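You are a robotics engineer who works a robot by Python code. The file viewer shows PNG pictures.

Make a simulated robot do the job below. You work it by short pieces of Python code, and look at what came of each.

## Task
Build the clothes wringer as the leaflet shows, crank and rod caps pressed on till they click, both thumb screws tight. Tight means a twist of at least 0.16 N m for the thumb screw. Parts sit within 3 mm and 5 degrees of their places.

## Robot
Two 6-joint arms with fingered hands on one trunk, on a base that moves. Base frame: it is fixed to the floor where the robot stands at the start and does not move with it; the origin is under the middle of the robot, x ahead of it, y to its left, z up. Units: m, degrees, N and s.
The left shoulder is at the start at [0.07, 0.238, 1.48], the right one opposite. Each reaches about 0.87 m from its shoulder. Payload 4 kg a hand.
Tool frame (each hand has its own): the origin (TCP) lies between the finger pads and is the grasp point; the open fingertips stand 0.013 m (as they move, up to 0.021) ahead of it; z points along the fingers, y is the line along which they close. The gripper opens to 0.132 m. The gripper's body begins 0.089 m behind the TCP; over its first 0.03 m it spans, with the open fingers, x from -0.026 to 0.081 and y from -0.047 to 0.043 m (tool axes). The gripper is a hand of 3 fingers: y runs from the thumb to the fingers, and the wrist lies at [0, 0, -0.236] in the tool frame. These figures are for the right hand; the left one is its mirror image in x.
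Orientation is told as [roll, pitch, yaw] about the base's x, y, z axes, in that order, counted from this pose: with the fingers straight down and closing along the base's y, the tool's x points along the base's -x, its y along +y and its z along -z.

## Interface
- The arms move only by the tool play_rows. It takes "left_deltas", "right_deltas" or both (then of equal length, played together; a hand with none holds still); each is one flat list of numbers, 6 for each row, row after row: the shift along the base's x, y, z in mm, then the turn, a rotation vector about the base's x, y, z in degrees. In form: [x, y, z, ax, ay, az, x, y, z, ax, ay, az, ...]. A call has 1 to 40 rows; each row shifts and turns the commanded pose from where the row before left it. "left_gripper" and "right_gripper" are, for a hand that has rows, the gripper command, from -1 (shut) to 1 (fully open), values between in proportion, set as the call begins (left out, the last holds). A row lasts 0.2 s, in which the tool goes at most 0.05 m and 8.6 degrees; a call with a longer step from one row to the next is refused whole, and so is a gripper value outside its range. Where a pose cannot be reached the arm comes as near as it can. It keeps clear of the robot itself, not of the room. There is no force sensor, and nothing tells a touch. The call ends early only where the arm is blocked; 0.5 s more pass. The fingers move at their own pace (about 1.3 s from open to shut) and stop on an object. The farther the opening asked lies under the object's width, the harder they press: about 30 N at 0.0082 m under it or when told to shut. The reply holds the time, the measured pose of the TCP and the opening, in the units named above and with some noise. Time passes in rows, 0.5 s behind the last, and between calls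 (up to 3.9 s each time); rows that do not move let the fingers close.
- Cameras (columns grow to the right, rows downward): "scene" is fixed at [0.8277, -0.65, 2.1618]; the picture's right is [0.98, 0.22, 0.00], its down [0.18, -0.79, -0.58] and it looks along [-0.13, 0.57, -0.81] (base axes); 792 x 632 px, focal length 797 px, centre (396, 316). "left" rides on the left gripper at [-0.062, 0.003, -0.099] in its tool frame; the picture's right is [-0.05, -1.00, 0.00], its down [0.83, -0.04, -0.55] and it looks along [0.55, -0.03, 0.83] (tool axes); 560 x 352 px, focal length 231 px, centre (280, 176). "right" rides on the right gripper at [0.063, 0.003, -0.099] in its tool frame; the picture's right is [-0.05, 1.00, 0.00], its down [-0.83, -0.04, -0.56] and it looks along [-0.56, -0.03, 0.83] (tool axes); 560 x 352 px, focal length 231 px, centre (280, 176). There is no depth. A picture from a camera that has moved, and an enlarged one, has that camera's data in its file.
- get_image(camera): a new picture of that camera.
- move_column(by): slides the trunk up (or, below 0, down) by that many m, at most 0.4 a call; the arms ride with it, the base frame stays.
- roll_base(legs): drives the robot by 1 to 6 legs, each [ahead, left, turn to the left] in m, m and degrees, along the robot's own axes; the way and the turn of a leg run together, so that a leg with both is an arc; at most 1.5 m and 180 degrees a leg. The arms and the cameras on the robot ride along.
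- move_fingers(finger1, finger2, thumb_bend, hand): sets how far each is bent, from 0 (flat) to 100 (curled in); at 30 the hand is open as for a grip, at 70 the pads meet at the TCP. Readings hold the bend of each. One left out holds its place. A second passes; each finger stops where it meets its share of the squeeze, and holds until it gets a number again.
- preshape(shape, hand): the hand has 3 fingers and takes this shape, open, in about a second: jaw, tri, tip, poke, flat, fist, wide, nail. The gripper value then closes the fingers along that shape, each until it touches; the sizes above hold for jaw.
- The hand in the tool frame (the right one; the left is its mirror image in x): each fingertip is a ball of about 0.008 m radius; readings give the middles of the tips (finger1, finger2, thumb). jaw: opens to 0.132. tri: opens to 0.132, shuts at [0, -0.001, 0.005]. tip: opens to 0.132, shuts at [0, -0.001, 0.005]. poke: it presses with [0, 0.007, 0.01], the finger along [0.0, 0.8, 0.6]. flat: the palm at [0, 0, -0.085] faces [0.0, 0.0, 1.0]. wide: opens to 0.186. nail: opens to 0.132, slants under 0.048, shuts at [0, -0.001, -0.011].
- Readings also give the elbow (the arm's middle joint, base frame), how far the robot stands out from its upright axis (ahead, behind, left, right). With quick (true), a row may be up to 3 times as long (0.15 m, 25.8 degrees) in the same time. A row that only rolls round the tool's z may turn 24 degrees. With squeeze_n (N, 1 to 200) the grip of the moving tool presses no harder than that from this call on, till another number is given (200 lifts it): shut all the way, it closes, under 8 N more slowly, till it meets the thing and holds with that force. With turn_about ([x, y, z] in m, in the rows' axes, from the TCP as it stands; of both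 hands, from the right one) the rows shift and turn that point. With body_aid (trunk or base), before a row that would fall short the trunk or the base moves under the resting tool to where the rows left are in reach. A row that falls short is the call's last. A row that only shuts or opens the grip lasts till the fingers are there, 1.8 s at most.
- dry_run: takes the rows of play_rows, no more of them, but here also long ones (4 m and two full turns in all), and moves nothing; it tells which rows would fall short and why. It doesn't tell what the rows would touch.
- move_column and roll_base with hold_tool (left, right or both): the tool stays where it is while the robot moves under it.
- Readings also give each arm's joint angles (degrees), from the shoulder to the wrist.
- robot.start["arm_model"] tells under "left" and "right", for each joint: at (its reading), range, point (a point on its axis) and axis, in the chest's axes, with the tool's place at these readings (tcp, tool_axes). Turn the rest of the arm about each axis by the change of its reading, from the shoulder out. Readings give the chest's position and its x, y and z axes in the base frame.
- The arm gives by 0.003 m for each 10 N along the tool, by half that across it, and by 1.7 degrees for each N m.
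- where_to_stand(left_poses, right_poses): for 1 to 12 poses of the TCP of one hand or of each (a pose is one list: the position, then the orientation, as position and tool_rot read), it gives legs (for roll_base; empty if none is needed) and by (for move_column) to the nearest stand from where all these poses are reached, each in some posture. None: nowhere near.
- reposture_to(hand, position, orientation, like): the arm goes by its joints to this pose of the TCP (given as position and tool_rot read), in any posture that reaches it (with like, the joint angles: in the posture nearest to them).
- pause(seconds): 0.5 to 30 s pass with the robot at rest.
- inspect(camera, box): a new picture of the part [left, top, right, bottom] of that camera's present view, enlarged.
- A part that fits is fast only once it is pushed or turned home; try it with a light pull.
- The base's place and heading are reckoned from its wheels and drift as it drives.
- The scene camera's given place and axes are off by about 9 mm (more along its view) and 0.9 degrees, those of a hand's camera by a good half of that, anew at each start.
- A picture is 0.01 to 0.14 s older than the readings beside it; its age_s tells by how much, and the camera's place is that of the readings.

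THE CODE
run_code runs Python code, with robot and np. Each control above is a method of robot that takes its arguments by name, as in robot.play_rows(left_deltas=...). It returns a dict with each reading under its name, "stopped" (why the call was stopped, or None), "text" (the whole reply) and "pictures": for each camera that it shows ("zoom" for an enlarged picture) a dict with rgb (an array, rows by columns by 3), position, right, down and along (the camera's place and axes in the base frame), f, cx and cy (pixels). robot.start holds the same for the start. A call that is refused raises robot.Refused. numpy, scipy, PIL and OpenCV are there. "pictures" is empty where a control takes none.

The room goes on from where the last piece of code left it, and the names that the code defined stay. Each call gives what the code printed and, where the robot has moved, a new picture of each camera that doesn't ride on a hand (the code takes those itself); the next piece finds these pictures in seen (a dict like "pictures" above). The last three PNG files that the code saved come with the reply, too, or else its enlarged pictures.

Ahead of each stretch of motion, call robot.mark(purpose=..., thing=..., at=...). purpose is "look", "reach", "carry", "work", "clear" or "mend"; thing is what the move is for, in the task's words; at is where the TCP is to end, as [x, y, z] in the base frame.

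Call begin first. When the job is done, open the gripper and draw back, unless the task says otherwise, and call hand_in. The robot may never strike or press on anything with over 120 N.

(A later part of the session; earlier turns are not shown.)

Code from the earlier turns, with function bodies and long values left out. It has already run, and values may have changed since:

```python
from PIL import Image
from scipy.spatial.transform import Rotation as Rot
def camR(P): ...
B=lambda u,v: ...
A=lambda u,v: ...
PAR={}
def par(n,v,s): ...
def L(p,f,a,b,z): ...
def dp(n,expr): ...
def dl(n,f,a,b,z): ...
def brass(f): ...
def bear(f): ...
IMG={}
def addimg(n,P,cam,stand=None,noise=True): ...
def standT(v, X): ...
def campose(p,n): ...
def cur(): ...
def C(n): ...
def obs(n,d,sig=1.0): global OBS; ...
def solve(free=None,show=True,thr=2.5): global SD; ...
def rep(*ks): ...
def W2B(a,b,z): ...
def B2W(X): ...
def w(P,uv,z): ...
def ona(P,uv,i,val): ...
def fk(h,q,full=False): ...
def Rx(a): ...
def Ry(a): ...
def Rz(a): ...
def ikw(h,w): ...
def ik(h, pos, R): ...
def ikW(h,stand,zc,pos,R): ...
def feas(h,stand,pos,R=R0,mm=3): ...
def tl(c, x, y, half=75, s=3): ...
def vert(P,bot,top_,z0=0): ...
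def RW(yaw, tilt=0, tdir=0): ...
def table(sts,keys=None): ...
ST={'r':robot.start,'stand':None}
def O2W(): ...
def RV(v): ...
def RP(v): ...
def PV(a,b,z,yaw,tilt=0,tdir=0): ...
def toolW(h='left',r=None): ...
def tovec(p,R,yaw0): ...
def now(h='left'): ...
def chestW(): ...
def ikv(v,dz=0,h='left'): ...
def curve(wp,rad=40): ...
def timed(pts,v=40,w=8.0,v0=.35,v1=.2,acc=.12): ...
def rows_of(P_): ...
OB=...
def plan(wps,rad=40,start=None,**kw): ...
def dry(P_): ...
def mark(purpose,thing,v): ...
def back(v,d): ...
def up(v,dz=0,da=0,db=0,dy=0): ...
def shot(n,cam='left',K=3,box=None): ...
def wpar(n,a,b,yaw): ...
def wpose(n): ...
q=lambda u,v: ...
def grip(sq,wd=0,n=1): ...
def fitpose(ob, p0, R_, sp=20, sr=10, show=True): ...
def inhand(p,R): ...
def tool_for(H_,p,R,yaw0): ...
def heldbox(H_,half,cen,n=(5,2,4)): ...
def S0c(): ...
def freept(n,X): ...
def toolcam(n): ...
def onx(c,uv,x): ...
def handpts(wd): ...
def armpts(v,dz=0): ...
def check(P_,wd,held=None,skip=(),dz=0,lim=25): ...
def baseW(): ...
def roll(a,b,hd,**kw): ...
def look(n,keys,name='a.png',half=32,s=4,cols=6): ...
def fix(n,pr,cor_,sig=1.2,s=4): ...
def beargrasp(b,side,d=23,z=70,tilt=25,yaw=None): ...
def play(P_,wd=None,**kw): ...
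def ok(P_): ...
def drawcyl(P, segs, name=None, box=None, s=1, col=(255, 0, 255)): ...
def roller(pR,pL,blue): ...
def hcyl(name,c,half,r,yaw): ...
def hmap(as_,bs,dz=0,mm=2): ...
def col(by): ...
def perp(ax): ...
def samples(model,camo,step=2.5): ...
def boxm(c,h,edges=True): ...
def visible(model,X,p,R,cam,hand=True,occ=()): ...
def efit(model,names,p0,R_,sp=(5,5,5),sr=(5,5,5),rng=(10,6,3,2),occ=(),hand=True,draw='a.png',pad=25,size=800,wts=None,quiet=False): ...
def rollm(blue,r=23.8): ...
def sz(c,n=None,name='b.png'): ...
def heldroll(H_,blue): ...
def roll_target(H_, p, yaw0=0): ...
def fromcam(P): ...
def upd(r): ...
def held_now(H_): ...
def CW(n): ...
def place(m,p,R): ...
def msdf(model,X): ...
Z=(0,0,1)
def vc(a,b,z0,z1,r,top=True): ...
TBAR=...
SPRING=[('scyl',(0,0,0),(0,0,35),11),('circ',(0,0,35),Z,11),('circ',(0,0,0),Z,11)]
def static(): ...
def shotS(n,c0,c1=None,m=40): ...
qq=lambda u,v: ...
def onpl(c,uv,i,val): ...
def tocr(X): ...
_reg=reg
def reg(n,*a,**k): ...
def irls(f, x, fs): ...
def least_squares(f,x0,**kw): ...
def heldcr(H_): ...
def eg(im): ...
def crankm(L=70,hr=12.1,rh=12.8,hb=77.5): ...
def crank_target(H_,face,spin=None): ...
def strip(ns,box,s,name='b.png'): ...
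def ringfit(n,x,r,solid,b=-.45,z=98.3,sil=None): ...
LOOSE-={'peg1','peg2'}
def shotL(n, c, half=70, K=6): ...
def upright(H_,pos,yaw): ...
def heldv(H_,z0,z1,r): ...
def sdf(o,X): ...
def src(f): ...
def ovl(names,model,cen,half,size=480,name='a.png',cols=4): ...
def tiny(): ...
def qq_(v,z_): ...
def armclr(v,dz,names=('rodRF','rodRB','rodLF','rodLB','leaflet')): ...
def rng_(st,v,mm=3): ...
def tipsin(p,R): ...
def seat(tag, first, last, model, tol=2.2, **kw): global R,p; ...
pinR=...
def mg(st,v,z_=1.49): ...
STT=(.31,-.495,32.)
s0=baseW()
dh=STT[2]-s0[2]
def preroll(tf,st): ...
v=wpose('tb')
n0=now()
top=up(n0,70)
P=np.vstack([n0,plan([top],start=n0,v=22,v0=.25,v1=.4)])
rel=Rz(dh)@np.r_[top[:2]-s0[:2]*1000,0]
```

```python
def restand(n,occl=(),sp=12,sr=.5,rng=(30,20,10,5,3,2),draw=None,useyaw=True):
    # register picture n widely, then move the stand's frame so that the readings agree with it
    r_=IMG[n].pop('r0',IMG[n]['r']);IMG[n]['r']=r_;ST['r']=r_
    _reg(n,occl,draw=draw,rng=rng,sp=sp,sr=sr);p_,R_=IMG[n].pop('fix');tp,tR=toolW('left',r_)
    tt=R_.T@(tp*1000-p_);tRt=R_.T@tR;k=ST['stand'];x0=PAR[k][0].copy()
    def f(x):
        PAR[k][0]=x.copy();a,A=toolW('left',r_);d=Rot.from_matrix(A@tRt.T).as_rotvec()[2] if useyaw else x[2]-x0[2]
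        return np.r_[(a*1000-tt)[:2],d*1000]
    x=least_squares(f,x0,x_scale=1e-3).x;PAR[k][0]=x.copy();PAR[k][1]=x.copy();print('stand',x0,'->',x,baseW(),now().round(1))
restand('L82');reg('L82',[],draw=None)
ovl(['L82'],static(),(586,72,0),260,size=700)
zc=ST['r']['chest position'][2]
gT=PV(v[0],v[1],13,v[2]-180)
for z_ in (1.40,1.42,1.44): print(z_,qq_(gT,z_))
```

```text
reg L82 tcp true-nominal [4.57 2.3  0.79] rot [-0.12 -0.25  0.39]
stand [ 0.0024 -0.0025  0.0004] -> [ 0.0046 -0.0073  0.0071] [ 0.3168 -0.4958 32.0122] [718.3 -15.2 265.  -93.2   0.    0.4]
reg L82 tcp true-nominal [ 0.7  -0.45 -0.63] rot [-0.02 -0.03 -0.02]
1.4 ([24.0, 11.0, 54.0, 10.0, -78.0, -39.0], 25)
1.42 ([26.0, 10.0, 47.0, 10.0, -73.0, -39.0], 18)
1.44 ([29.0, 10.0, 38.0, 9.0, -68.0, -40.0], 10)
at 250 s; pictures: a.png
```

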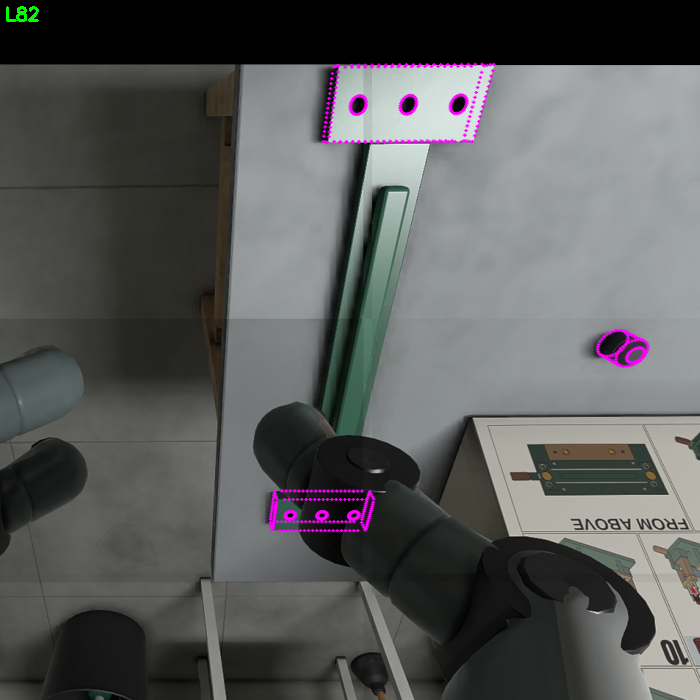

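```python
dcol=1.43-zc;hi=up(gT,36-dcol*1000);print(hi)
P=plan([up(hi,55,da=25,db=-18),hi],rad=50);check(P,54);check(np.linspace(up(gT,36),gT,3),54,dz=dcol)
if ok(P):
    play(P,wd=54);col(dcol)
    shot('L83');shotS('S83',(586,-100,10),(586,240,10),m=30)
    reg('L83',[],draw=None)
    p,R=efit(TBAR,['L83','S83'],[v[0],v[1],0],Rz(v[2]),sp=(3,3,.3),sr=(.2,.2,2),rng=(8,5,3,2),size=700);print(p,np.degrees(np.arctan2(R[1,0],R[0,0])),now())
```

```text
[585.9557  71.3371 109.2    -90.2535   0.       0.    ]
rows 9 clear {} | joint margin 13.1 at 0 [  36.   -5.   66.   -4. -102.  -33.] q7 [-33, -35, -38]
rows 2 clear {'tb': (-16, 2.0, 24), 'table': (0, 2.0, 0)} | joint margin 14.1 at 2 [ 27.  10.  43.   9. -71. -40.] q7 [-38, -39, -40]
at [585.8  71.1 108.5 -90.3  -0.1   0.3] err [-0.2 -0.3 -0.7 -0.1 -0.1  0.3] grip 0.0537 t 252.3 zc 1.4898
col -0.0602 [587.4  70.6  48.7 -90.5  -0.1   0.3] zc 1.4301 t 253.6
reg L83 tcp true-nominal [-1.21  0.03  0.73] rot [0.01 0.01 0.01]
fit [585.98  70.95   0.34] rot [-0.05 -0.03 -0.  ] sd [0.06 0.16 0.27 0.07 0.12 0.02] med px [(183, 0.51), (290, 0.24)]
[585.9834  70.9487   0.3351] 89.74323521893436 [586.1672  70.6121  49.3894 -90.4693  -0.0959   0.272 ]
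at 254 s; pictures: scene, a.png
```

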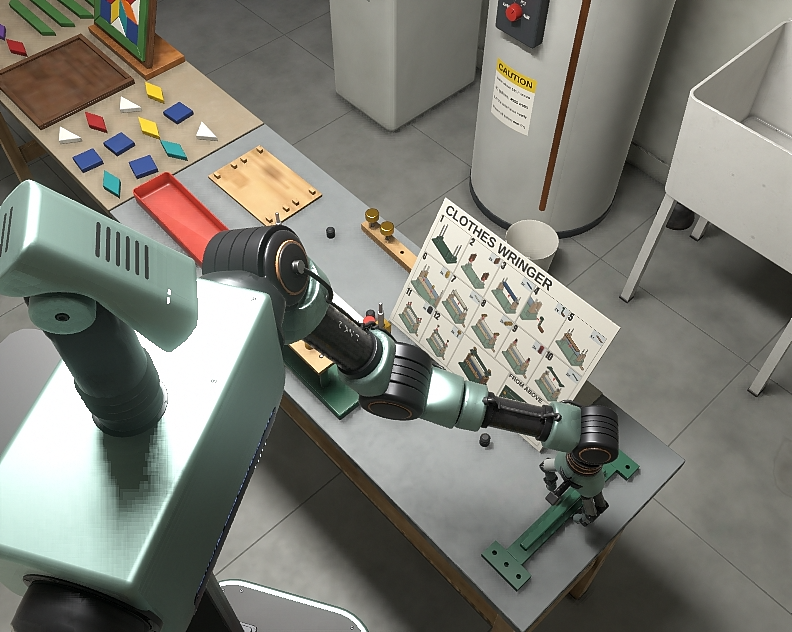

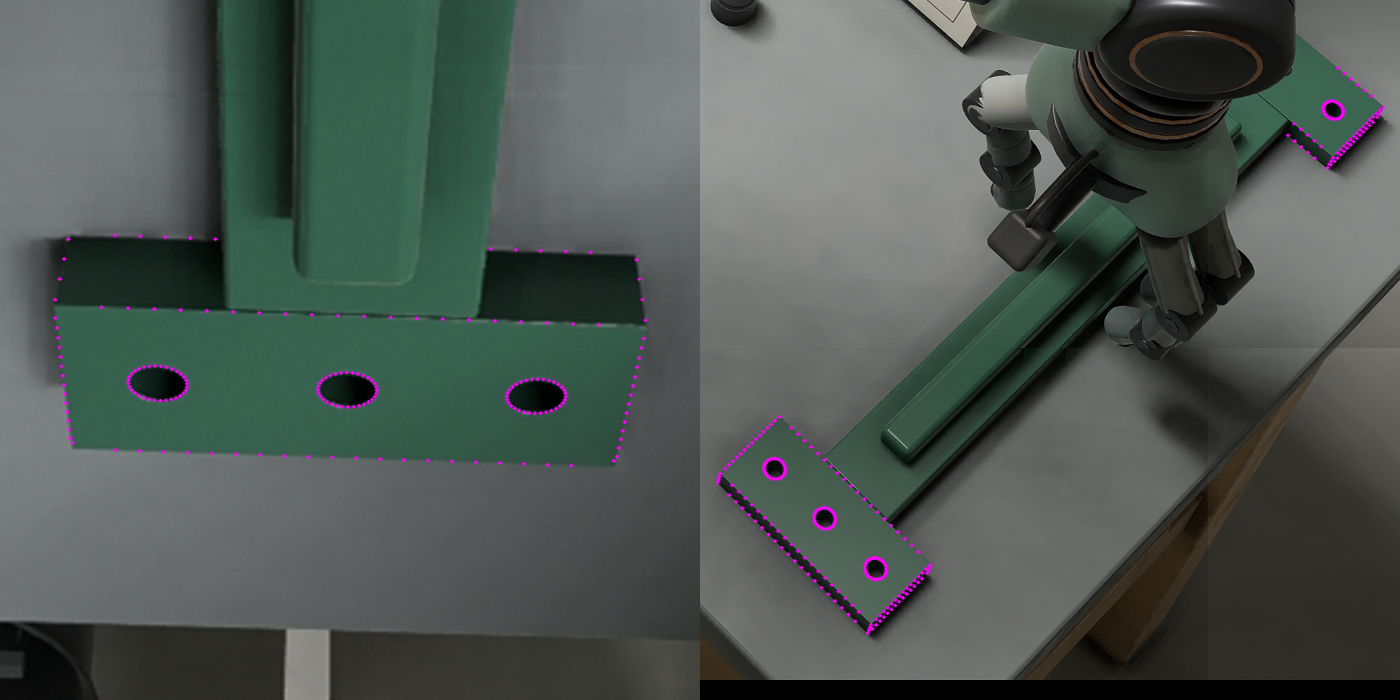

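```python
ptb,Rtb=p.copy(),R.copy();yb=np.degrees(np.arctan2(R[1,0],R[0,0]))
gT=PV(p[0],p[1],12.6,yb-180)
P=plan([gT],v=12,v0=.5,v1=.2);print(P[:,2].round(1))
TB2=TBAR+[('line',np.array([-131,s_*17.9,12.]),np.array([131,s_*17.9,12.])) for s_ in(1,-1)]
if ok(P):
    play(P)
    shot('L84');reg('L84',[],draw=None)
    p,R=efit(TB2,['L84'],ptb,Rtb,sp=(3,3,.3),sr=(.2,.2,2),rng=(8,5,3,2),size=600);print(inhand(p,R)[0],tipsin(p,R))
```

```text
[49.4 43.  34.5 26.5 20.2 15.6 12.6]
at [586.   71.2  11.5 -90.    0.   -0.3] err [ 0.   0.3 -1.1  0.2  0.  -0.3] grip 0.0534 t 255.2 zc 1.4302
reg L84 tcp true-nominal [ 0.2  -0.11  0.81] rot [ 0.01 -0.   -0.  ]
fit [586.1   71.76  -0.15] rot [0.03 0.07 0.05] sd [0.05 0.35 0.21 0.09 0.11 0.03] med px [(207, 0.5)]
[ 0.5701 -0.1112 12.4399] [[-12.5 -34.1   8.1]
 [ 11.4 -35.9   7.4]
 [ -1.2  36.3   8.3]]
at 255 s; pictures: scene, a.png
```

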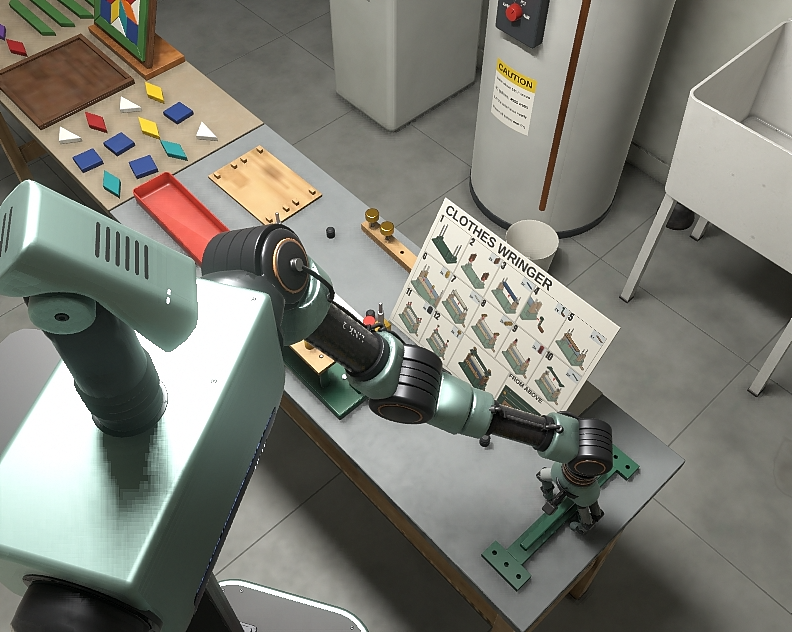

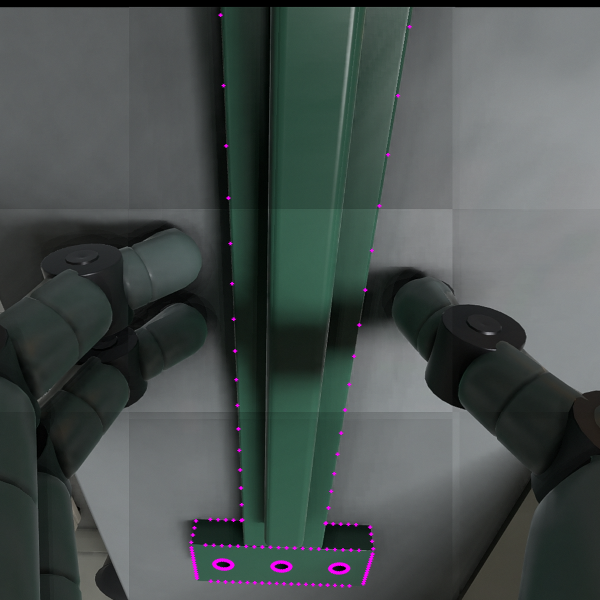

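```python
grip(30);LOOSE.discard('tb');OB.pop('tb',None)
shot('L85');p,R=efit(TB2,['L85'],p,R,sp=(3,3,2),sr=(1,1,2),rng=(8,5,3,2),draw=None);Hh_=inhand(p,R);print(Hh_,tipsin(p,R))
zc=ST['r']['chest position'][2]
if 0.027<ST['r']['left_grip_width']<0.038:
    mark('carry','top bar',PV(0,0,222,0));col(1.493-zc)
    shot('L86');shotS('S86',(586,-100,70),(586,240,70),m=30)
    p,R=efit(TB2,['L86'],*held_now(Hh_),sp=(3,3,3),sr=(3,3,2),rng=(12,8,5,3,2),size=600);H2=inhand(p,R);print(H2,R[:,2],tipsin(p,R))
```

```text
grip 0.0331 [60.0, 60.0, 60.0] [[-0.0122, 0.0243, 0.0049], [0.0117, 0.0249, 0.0047], [0.0005, -0.0248, 0.0037]] t 256.5 [585.7  71.   11.3 -90.    0.1  -0.3]
fit [585.65  71.84  -1.12] rot [-0.01  0.02  0.01] sd [0.05 0.35 0.22 0.09 0.11 0.03] med px [(209, 0.52)]
(array([ 0.7343, -0.0556, 12.4626]), array([[ 1.    ,  0.0038,  0.0048],
       [ 0.0038, -1.    , -0.0003],
       [ 0.0048,  0.0003, -1.    ]])) [[-12.9 -24.4   7.5]
 [ 11.  -24.9   7.8]
 [ -0.4  24.7   8.8]]
col 0.0629 [586.1  73.2  73.7 -89.9   0.1  -0.2] zc 1.4951 t 257.8
fit [586.7   73.43  61.34] rot [-0.06  0.77 -0.03] sd [0.05 0.32 0.24 0.09 0.11 0.03] med px [(209, 0.52)]
(array([ 0.1591,  0.6288, 12.406 ]), array([[ 1.    ,  0.0044,  0.0059],
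       [ 0.0043, -0.9999,  0.0132],
       [ 0.006 , -0.0131, -0.9999]])) [0.0158 0.0031 0.9999] [[-12.3 -23.6   7.7]
 [ 11.9 -22.9   7.3]
 [ -0.7  23.6   9.3]]
at 258 s; pictures: scene, a.png
```

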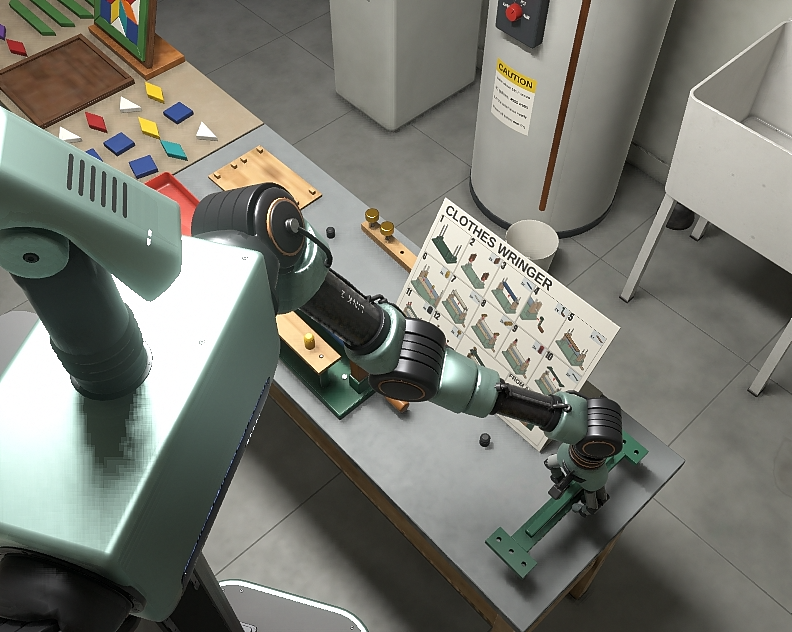

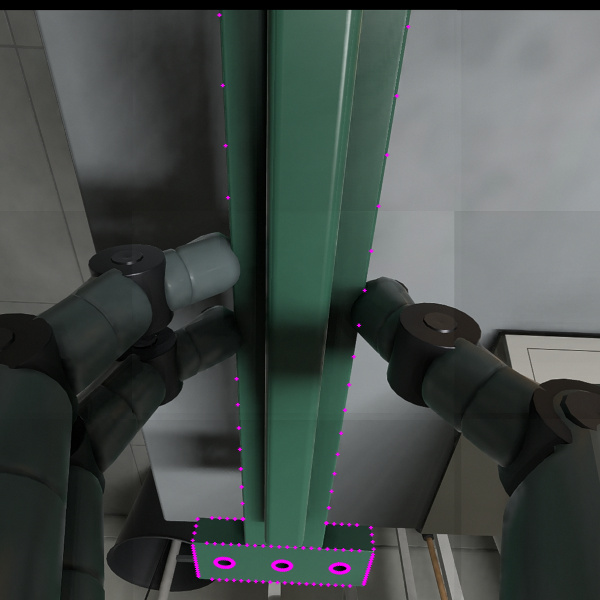

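```python
Hh_=H2;STS=(0.0,-.495,37.);Rt_=Rz(180)
def heldbar(H_):
    g_=np.array([[x,y,z] for x in np.linspace(-132,132,12) for y in(-18,18) for z in(0,12)]+[[s_*x,y,z] for s_ in(1,-1) for x in(132,150,168) for y in np.linspace(-42,42,7) for z in(0,12)],float)
    return np.c_[g_@H_[1].T+H_[0],np.zeros(len(g_))]
held=heldbar(Hh_)
tf=tool_for(Hh_,np.array([0,0,256.]),Rt_,0);pre=preroll(tf,STS);print(tf,pre)
n0=now()
P=plan([PV(575,45,150,-82),PV(500,10,232,-52),PV(420,0,268,-22),pre],rad=60);print(P.round(0));check(P,34,held);print(ok(P));tiny()
```

```text
[  0.236   -0.7911 268.3955   0.2488   0.3429  -0.753 ] [360.0238  -3.4846 268.3955  -4.739    0.2761  -0.7799]
[[586.  73.  74. -90.   0.  -0.]
 [584.  67.  90. -88.   0.  -0.]
 [579.  58. 114. -85.   0.  -0.]
 [569.  47. 144. -80.   0.  -0.]
 [552.  35. 173. -73.   0.  -0.]
 [534.  26. 195. -66.   0.   0.]
 [515.  18. 214. -58.   0.   0.]
 [496.  12. 229. -51.   0.   0.]
 [476.   7. 242. -43.   0.   0.]
 [456.   5. 252. -36.   0.  -0.]
 [435.   2. 259. -28.   0.  -0.]
 [413.   0. 264. -21.   0.  -0.]
 [395.  -1. 267. -15.   0.  -0.]
 [379.  -2. 268. -10.   0.  -1.]
 [367.  -3. 268.  -7.   0.  -1.]
 [360.  -3. 268.  -5.   0.  -1.]]
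rows 15 clear {'leaflet': (11, 3.3, 137)} | joint margin 5.3 at 15 [-35.  75. 127.  56. -71.  91.] q7 [-40, 23, 91]
True
at 258 s; pictures: scene, a.png
```

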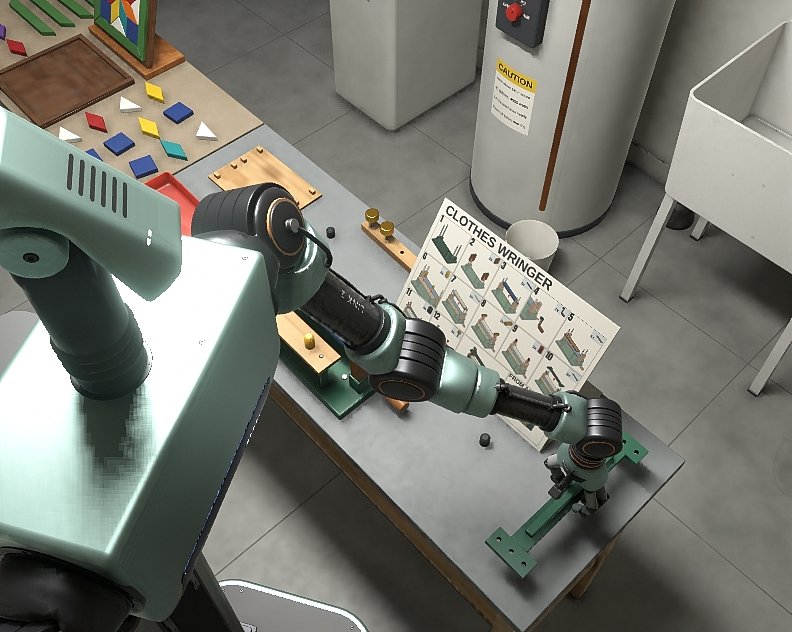

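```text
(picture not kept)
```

```python
STS=(0.0,-.495,38.5);pre=preroll(tf,STS);print(pre)
P=plan([PV(578,30,150,-84),PV(505,0,232,-55),PV(430,-4,268,-25),pre],rad=60);check(P,34,held)
if ok(P):
    play(P)
    shot('L87');p,R=efit(TB2,['L87'],*held_now(Hh_),sp=(3,3,3),sr=(3,3,2),rng=(12,8,5,3,2),draw=None);H2=inhand(p,R);print(H2[0]-Hh_[0],(p+168*R[:,0]),(p-168*R[:,0]))
    if min((p+168*R[:,0])[2],(p-168*R[:,0])[2])>248:
        Hh_=H2;roll(*STS)
        shot('L88');shotS('S88',(-170,0,256),(170,0,240),m=35)
        ovl(['L88','S88'],static()+place(TB2,*held_now(Hh_)),(0,0,230),200,size=900)
    else: tiny()
```

```text
[372.8963  -4.7843 268.3955  -6.239    0.2556  -0.7869]
rows 15 clear {'leaflet': (22, 3.3, 137)} | joint margin 8.6 at 8 [  -2.   23.  110.   24. -106.   21.] q7 [-40, 21, 84]
at [372.3  -3.7 268.1  -6.3   0.4  -0.9] err [-0.6  1.1 -0.3 -0.1  0.1 -0.1] grip 0.0319 t 261.1 zc 1.4925
fit [371.3   -2.77 255.05] rot [-0.17 -0.15 -0.11] sd [0.31 0.06 0.24 0.11 0.09 0.03] med px [(208, 0.5)]
[0.8352 0.0039 0.6838] [204.4447  16.8131 254.8991] [538.1547 -22.3477 255.204 ]
base [ 0.3168 -0.4958 32.0122] -> [-0.0015 -0.4929 37.7122] hand [ -0.1   2.  269.5  -0.4   0.1  -0.7] t 263.1
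at 263 s; pictures: scene, a.png
```

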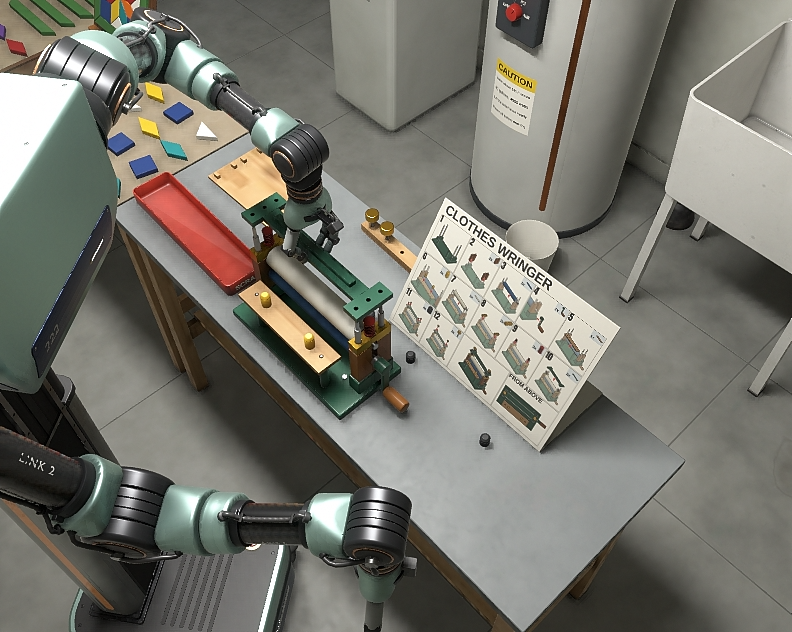

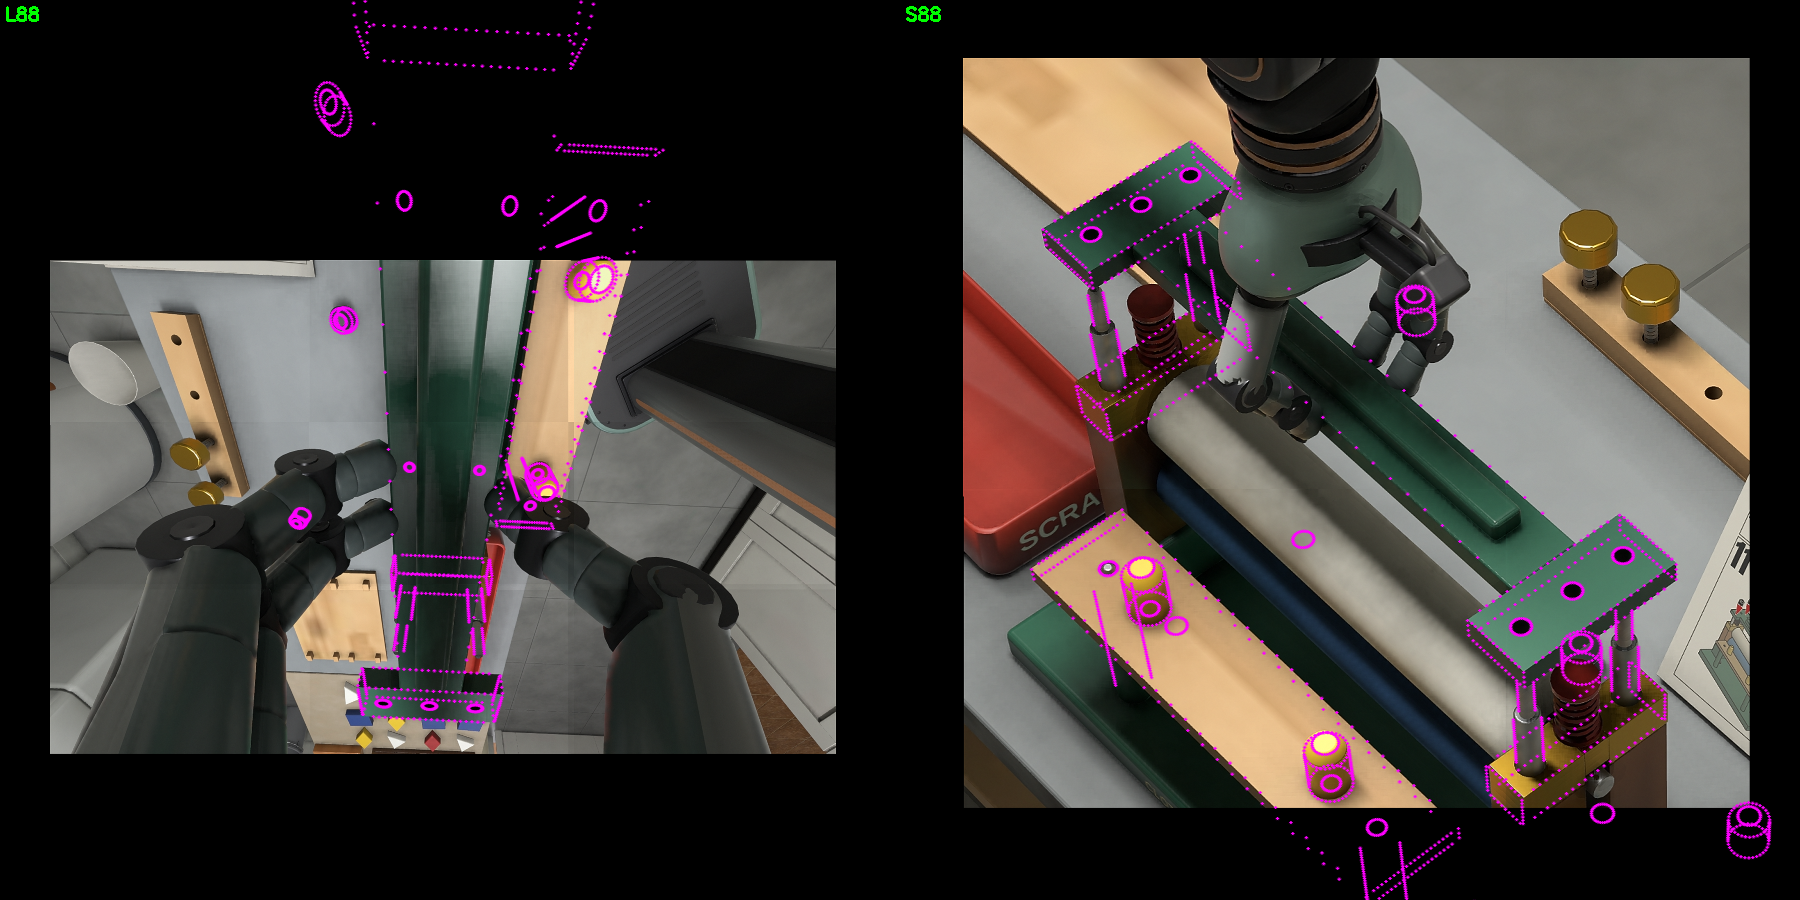

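```python
restand('L88',place(TB2,*held_now(Hh_)),sp=3,sr=.3,rng=(10,6,3,2),draw='b.png')
reg('L88',place(TB2,*held_now(Hh_)))
print(held_now(Hh_)[0],held_now(Hh_)[1][:,0])
def holes(p,R): return np.array([p+R@[x,y,0] for x in(150,-150) for y in(28,-28)]).round(1)
p,R=efit(TB2,['L88','S88'],*held_now(Hh_),sp=(3,3,3),sr=(2,2,2),rng=(8,5,3,2),draw=None);print(holes(p,R),R[:,2])
q_,Q_=efit(TB2,['S88'],*held_now(Hh_),sp=(3,3,.3),sr=(.3,.1,2),rng=(8,5,3,2),size=900);print(holes(q_,Q_),Q_[:,2])
```

```text
reg L88 tcp true-nominal [-0.56 -0.43  0.33] rot [-0.04  0.26  0.16]
stand [ 0.0046 -0.0073  0.0071] -> [ 0.004  -0.0074  0.01  ] [-0.0006 -0.4933 37.8767] [ -0.7   1.6 269.5  -0.2   0.1  -0.7]
reg L88 tcp true-nominal [-0.67 -0.02  0.3 ] rot [-0.03  0.05  0.02]
[ -2.3509   2.3403 256.6941] [-0.9999  0.0099 -0.0057]
fit [ -0.1    1.71 257.81] rot [ 0.15 -0.11 -0.1 ] sd [0.1  0.06 0.11 0.08 0.02 0.02] med px [(199, 0.74), (403, 0.32)]
[[-150.4  -24.5  256.7]
 [-149.8   31.5  256.6]
 [ 149.6  -28.   259. ]
 [ 150.2   28.   258.9]] [-0.0076  0.0012  1.    ]
fit [ -0.89   2.24 256.64] rot [ 0.16 -0.04 -0.06] sd [0.52 0.36 0.73 0.11 0.06 0.03] med px [(401, 0.26)]
[[-151.2  -24.1  255.7]
 [-150.6   31.9  255.6]
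 [ 148.8  -27.4  257.6]
 [ 149.4   28.6  257.6]] [-0.0065  0.001   1.    ]
at 263 s; pictures: b.png, a.png
```

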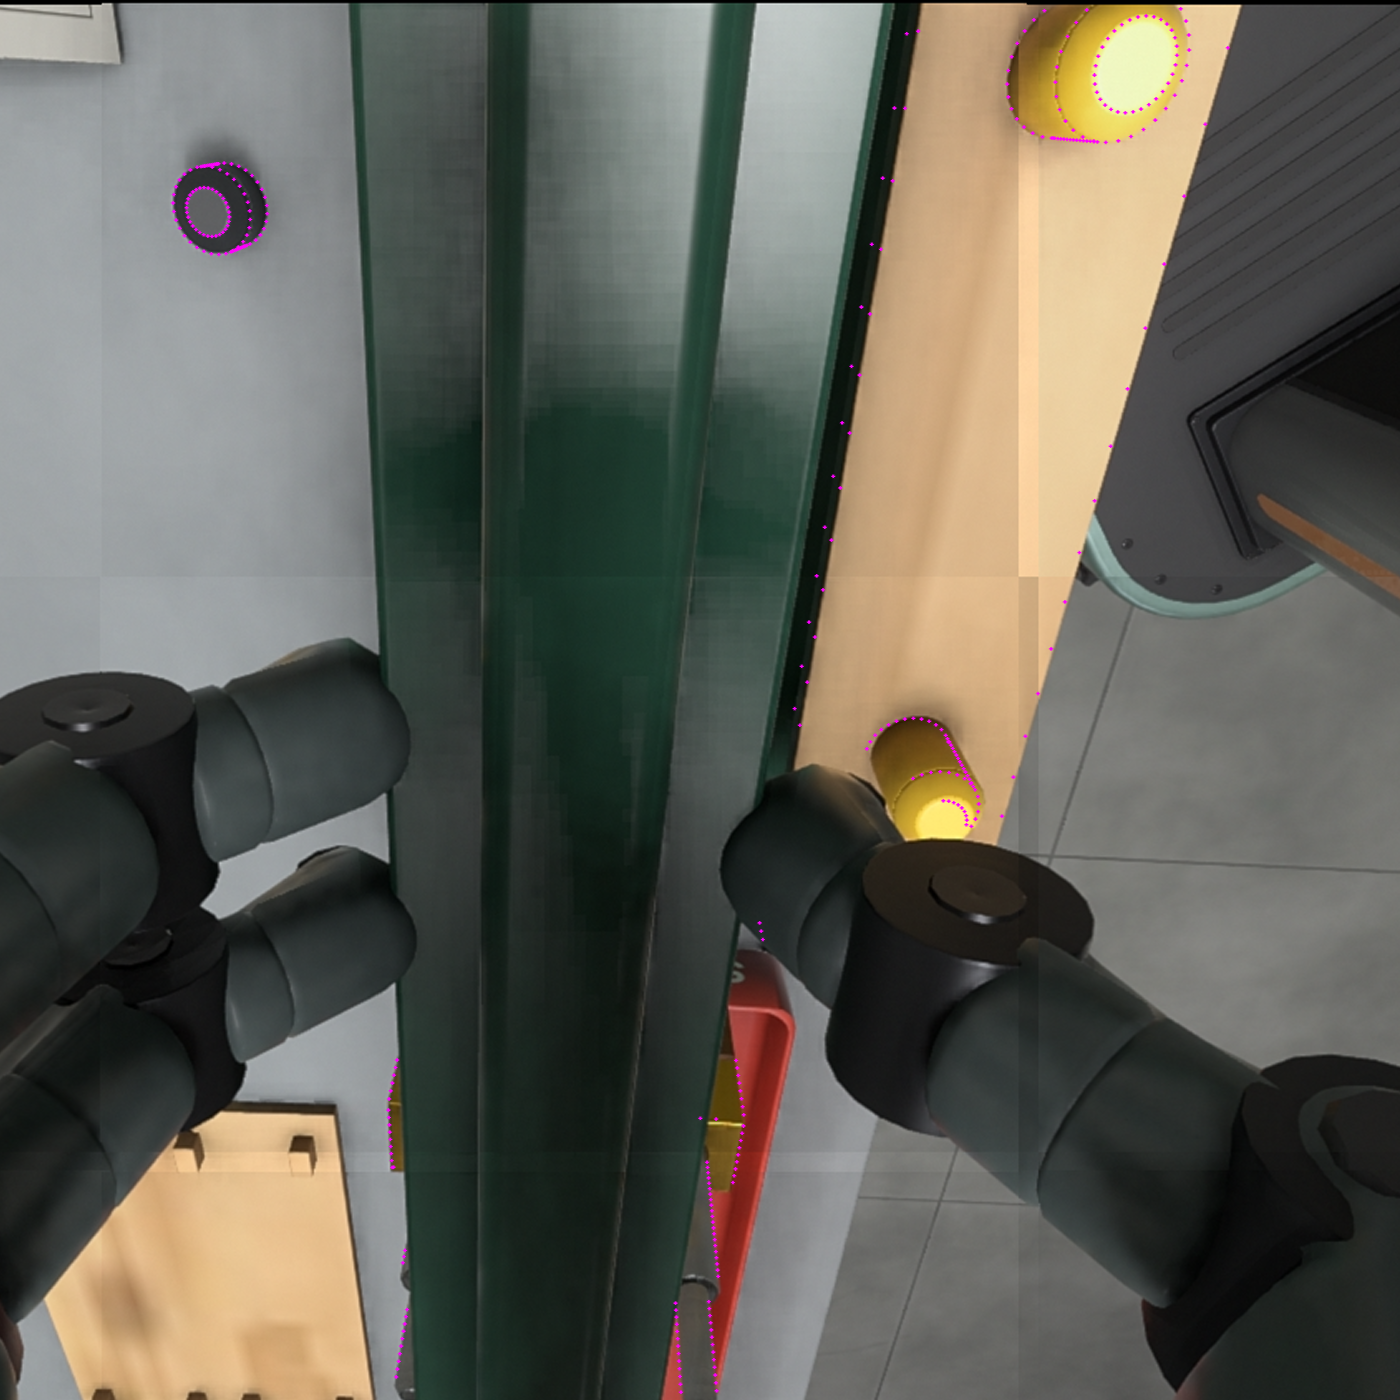

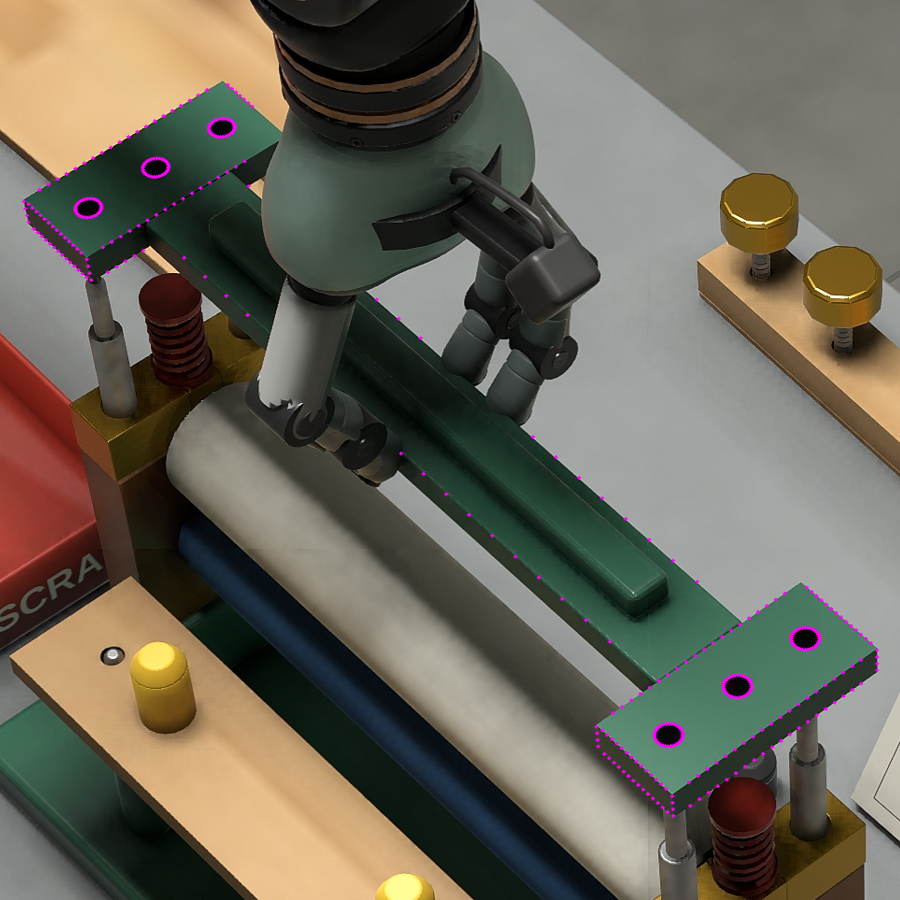

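```python
Hh_=inhand((p+q_)/2,R)
t1=tool_for(Hh_,np.array([0,0,240.5]),Rt_,0);n0=now()
tm=t1.copy();tm[2]=t1[2]+7
P=plan([tm,t1],v=5,v0=.7,v1=.5,rad=2);print(P.round(1))
def barlook(k):
    global p,R,q_,Q_
    shot('L%d'%k);shotS('S%d'%k,(-170,0,240),(170,0,225),m=35)
    reg('L%d'%k,place(TB2,*held_now(Hh_)))
    print('held',holes(*held_now(Hh_)).tolist())
    p,R=efit(TB2,['L%d'%k,'S%d'%k],*held_now(Hh_),sp=(3,3,3),sr=(2,2,2),rng=(8,5,3,2),draw=None);print(holes(p,R).tolist(),R[:,2])
    q_,Q_=efit(TB2,['S%d'%k],*held_now(Hh_),sp=(3,3,.3),sr=(.3,.1,2),rng=(8,5,3,2),draw=None);print(holes(q_,Q_).tolist(),Q_[:,2])
    m=place(TB2,p,R)+[('circ',(a,b,236.5),Z,2.2) for a in(150,-150) for b in(28,-28)]
    ovl(['S%d'%k],m,(-150,0,235),55,size=600,name='a.png');ovl(['S%d'%k],m,(150,0,235),55,size=600,name='b.png')
    Image.fromarray(np.hstack([np.array(Image.open(x)) for x in('a.png','b.png')])).save('c.png');import os;os.remove('a.png');os.remove('b.png')
if ok(P):
    play(P);barlook(89)
```

```text
[[ -1.3   1.5 269.8  -0.2   0.2  -0.7]
 [ -1.1   0.9 266.4   0.    0.3  -0.7]
 [ -0.9   0.  262.4   0.3   0.5  -0.7]
 [ -0.7  -0.4 258.6   0.5   0.6  -0.7]
 [ -0.7  -0.5 255.5   0.5   0.6  -0.7]
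 [ -0.7  -0.5 253.1   0.5   0.6  -0.7]]
at [  3.6  -0.9 252.8   0.3   1.1  -0.8] err [ 4.3 -0.5 -0.2 -0.2  0.5 -0. ] grip 0.0318 t 264.6 zc 1.4947
reg L89 tcp true-nominal [-0.91  0.91 -0.04] rot [-0.02  0.04  0.  ]
held [[-146.8, -27.1, 241.5], [-146.6, 28.9, 241.5], [153.2, -28.0, 238.9], [153.4, 28.0, 238.9]]
fit [  0.63   0.74 239.69] rot [-0.01 -0.11  0.06] sd [0.09 0.05 0.1  0.08 0.02 0.02] med px [(200, 0.52), (421, 0.25)]
[[-149.4, -26.9, 240.7], [-149.3, 29.1, 240.7], [150.6, -27.6, 238.6], [150.7, 28.4, 238.7]] [ 0.0069 -0.0002  1.    ]
fit [  0.75   0.65 239.85] rot [ 0.01 -0.14  0.04] sd [0.5  0.35 0.72 0.12 0.06 0.03] med px [(421, 0.25)]
[[-149.3, -27.0, 240.8], [-149.2, 29.0, 240.8], [150.7, -27.7, 238.9], [150.8, 28.3, 238.9]] [ 0.0063 -0.0005  1.    ]
at 265 s; pictures: scene, c.png
```

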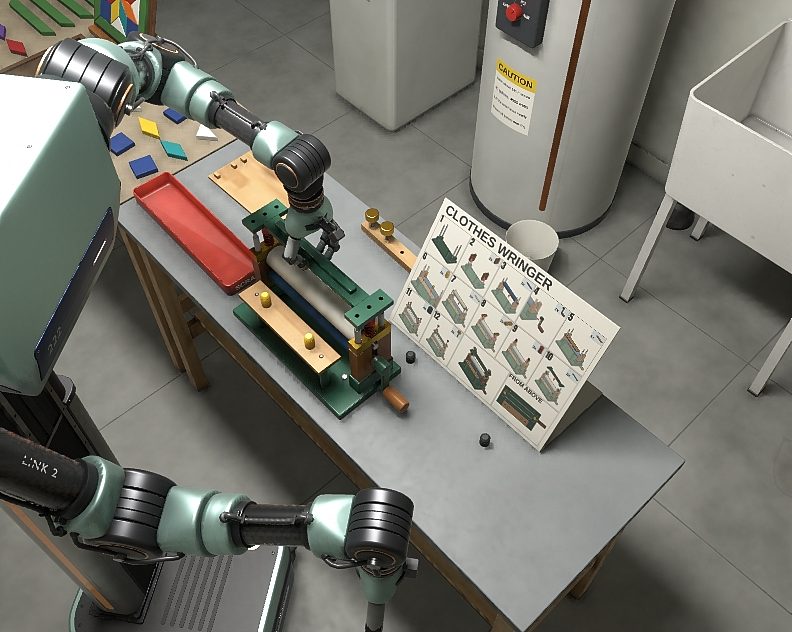

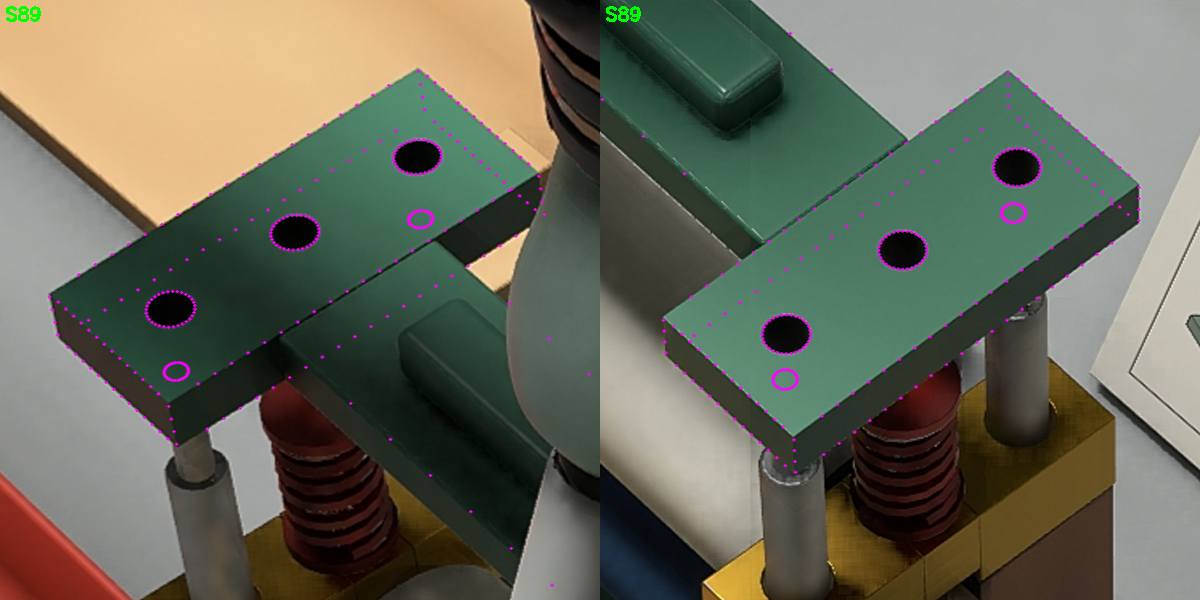

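```python
Hh_=inhand(p,R);n0=now()
t1=tool_for(Hh_,np.array([0.15,0.1,238.8]),Rt_,0);t1[3:]=n0[3:]+.75*(t1[3:]-n0[3:])
P=np.vstack([n0,np.linspace(t1,up(t1,-8.5),5)]);print(P.round(2))
if ok(P):
    play(P);barlook(90)
```

```text
[[  2.7   -0.02 252.77   0.27   1.12  -0.77]
 [  2.13  -0.65 251.9    0.36   0.83  -0.76]
 [  2.13  -0.65 249.77   0.36   0.83  -0.76]
 [  2.13  -0.65 247.65   0.36   0.83  -0.76]
 [  2.13  -0.65 245.52   0.36   0.83  -0.76]
 [  2.13  -0.65 243.4    0.36   0.83  -0.76]]
at [  1.2  -1.5 243.7   0.4   0.4  -0.7] err [-0.9 -0.8  0.3  0.1 -0.4  0.1] grip 0.0319 t 266.0 zc 1.4946
reg L90 tcp true-nominal [ 0.58  0.56 -0.2 ] rot [-0.05  0.03 -0.02]
held [[-150.1, -28.2, 229.7], [-150.1, 27.8, 229.6], [149.9, -28.1, 231.2], [149.9, 27.9, 231.1]]
fit [  0.38  -0.42 230.65] rot [ 0.13  0.29 -0.  ] sd [0.1  0.06 0.12 0.08 0.03 0.02] med px [(196, 0.56), (421, 0.28)]
[[-149.6, -28.5, 230.7], [-149.6, 27.5, 230.7], [150.4, -28.4, 230.6], [150.4, 27.6, 230.6]] [ 0.0001 -0.0003  1.    ]
fit [  0.26  -0.28 230.48] rot [ 0.17  0.3  -0.01] sd [0.5  0.35 0.72 0.12 0.06 0.03] med px [(421, 0.26)]
[[-149.7, -28.3, 230.5], [-149.7, 27.7, 230.6], [150.3, -28.2, 230.4], [150.3, 27.8, 230.5]] [ 0.0004 -0.001   1.    ]
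at 266 s; pictures: scene, c.png
```

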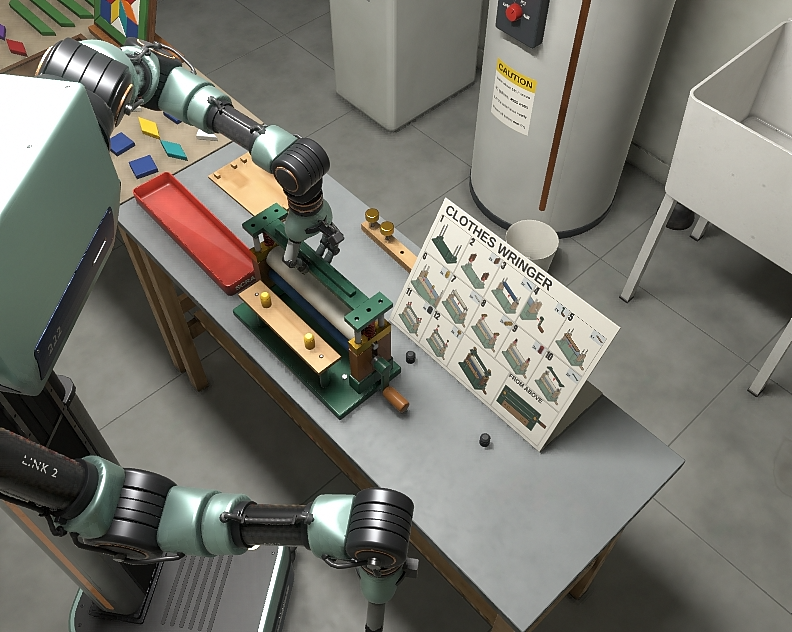

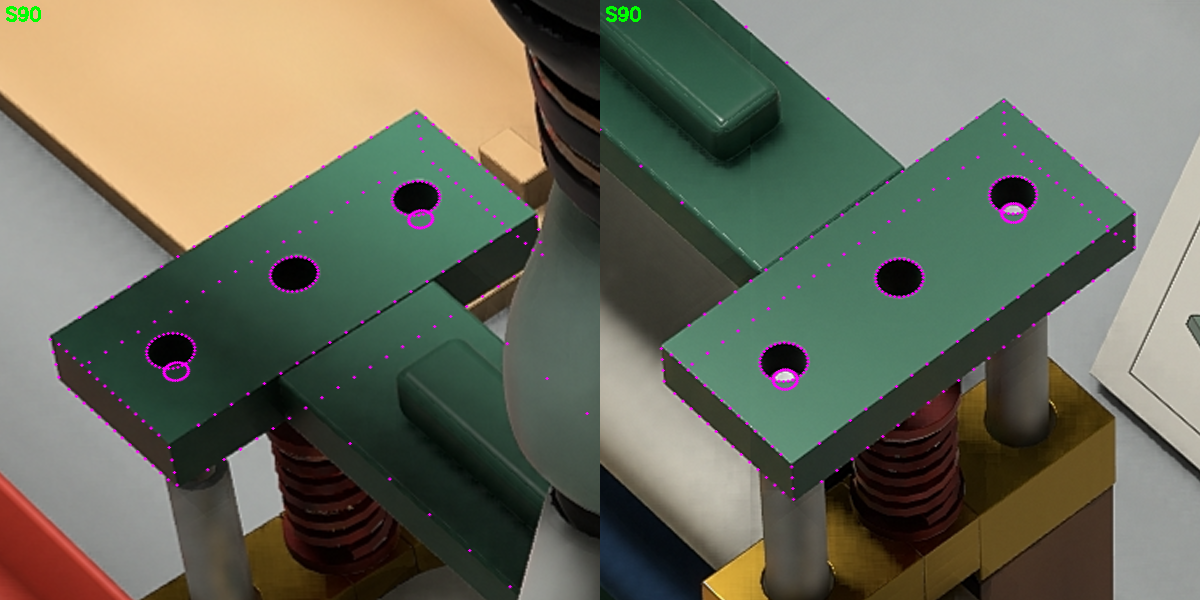

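```python
Hh_=inhand(p,R);n0=now()
t2=up(n0,209.3-p[2],da=-.2,db=.3)
P=plan([t2],v=4.5,v0=.7,v1=.4);print(P[:,2].round(1))
if ok(P):
    play(P);barlook(91)
```

```text
[243.5 239.8 235.4 231.  227.3 224.3 222.1]
at [ -0.   -0.7 222.6   0.4   0.3  -0.7] err [-1.6 -0.1  0.4 -0.1 -0.1 -0. ] grip 0.0319 t 267.3 zc 1.4937
reg L91 tcp true-nominal [1.8  0.83 0.6 ] rot [-0.02  0.03  0.02]
held [[-149.6, -27.3, 210.0], [-149.6, 28.7, 210.1], [150.3, -27.4, 210.6], [150.4, 28.6, 210.6]]
fit [  0.13   0.82 210.11] rot [-0.07  0.31  0.08] sd [0.09 0.05 0.1  0.09 0.03 0.02] med px [(182, 0.52), (390, 0.25)]
[[-149.8, -27.3, 210.6], [-149.9, 28.7, 210.6], [150.2, -27.0, 209.6], [150.1, 29.0, 209.6]] [0.0035 0.0005 1.    ]
fit [  0.25   0.8  210.29] rot [0.01 0.29 0.04] sd [0.5  0.35 0.74 0.13 0.06 0.03] med px [(390, 0.26)]
[[-149.7, -27.2, 210.7], [-149.8, 28.8, 210.8], [150.3, -27.2, 209.8], [150.2, 28.8, 209.8]] [ 0.0032 -0.0008  1.    ]
at 267 s; pictures: scene, c.png
```

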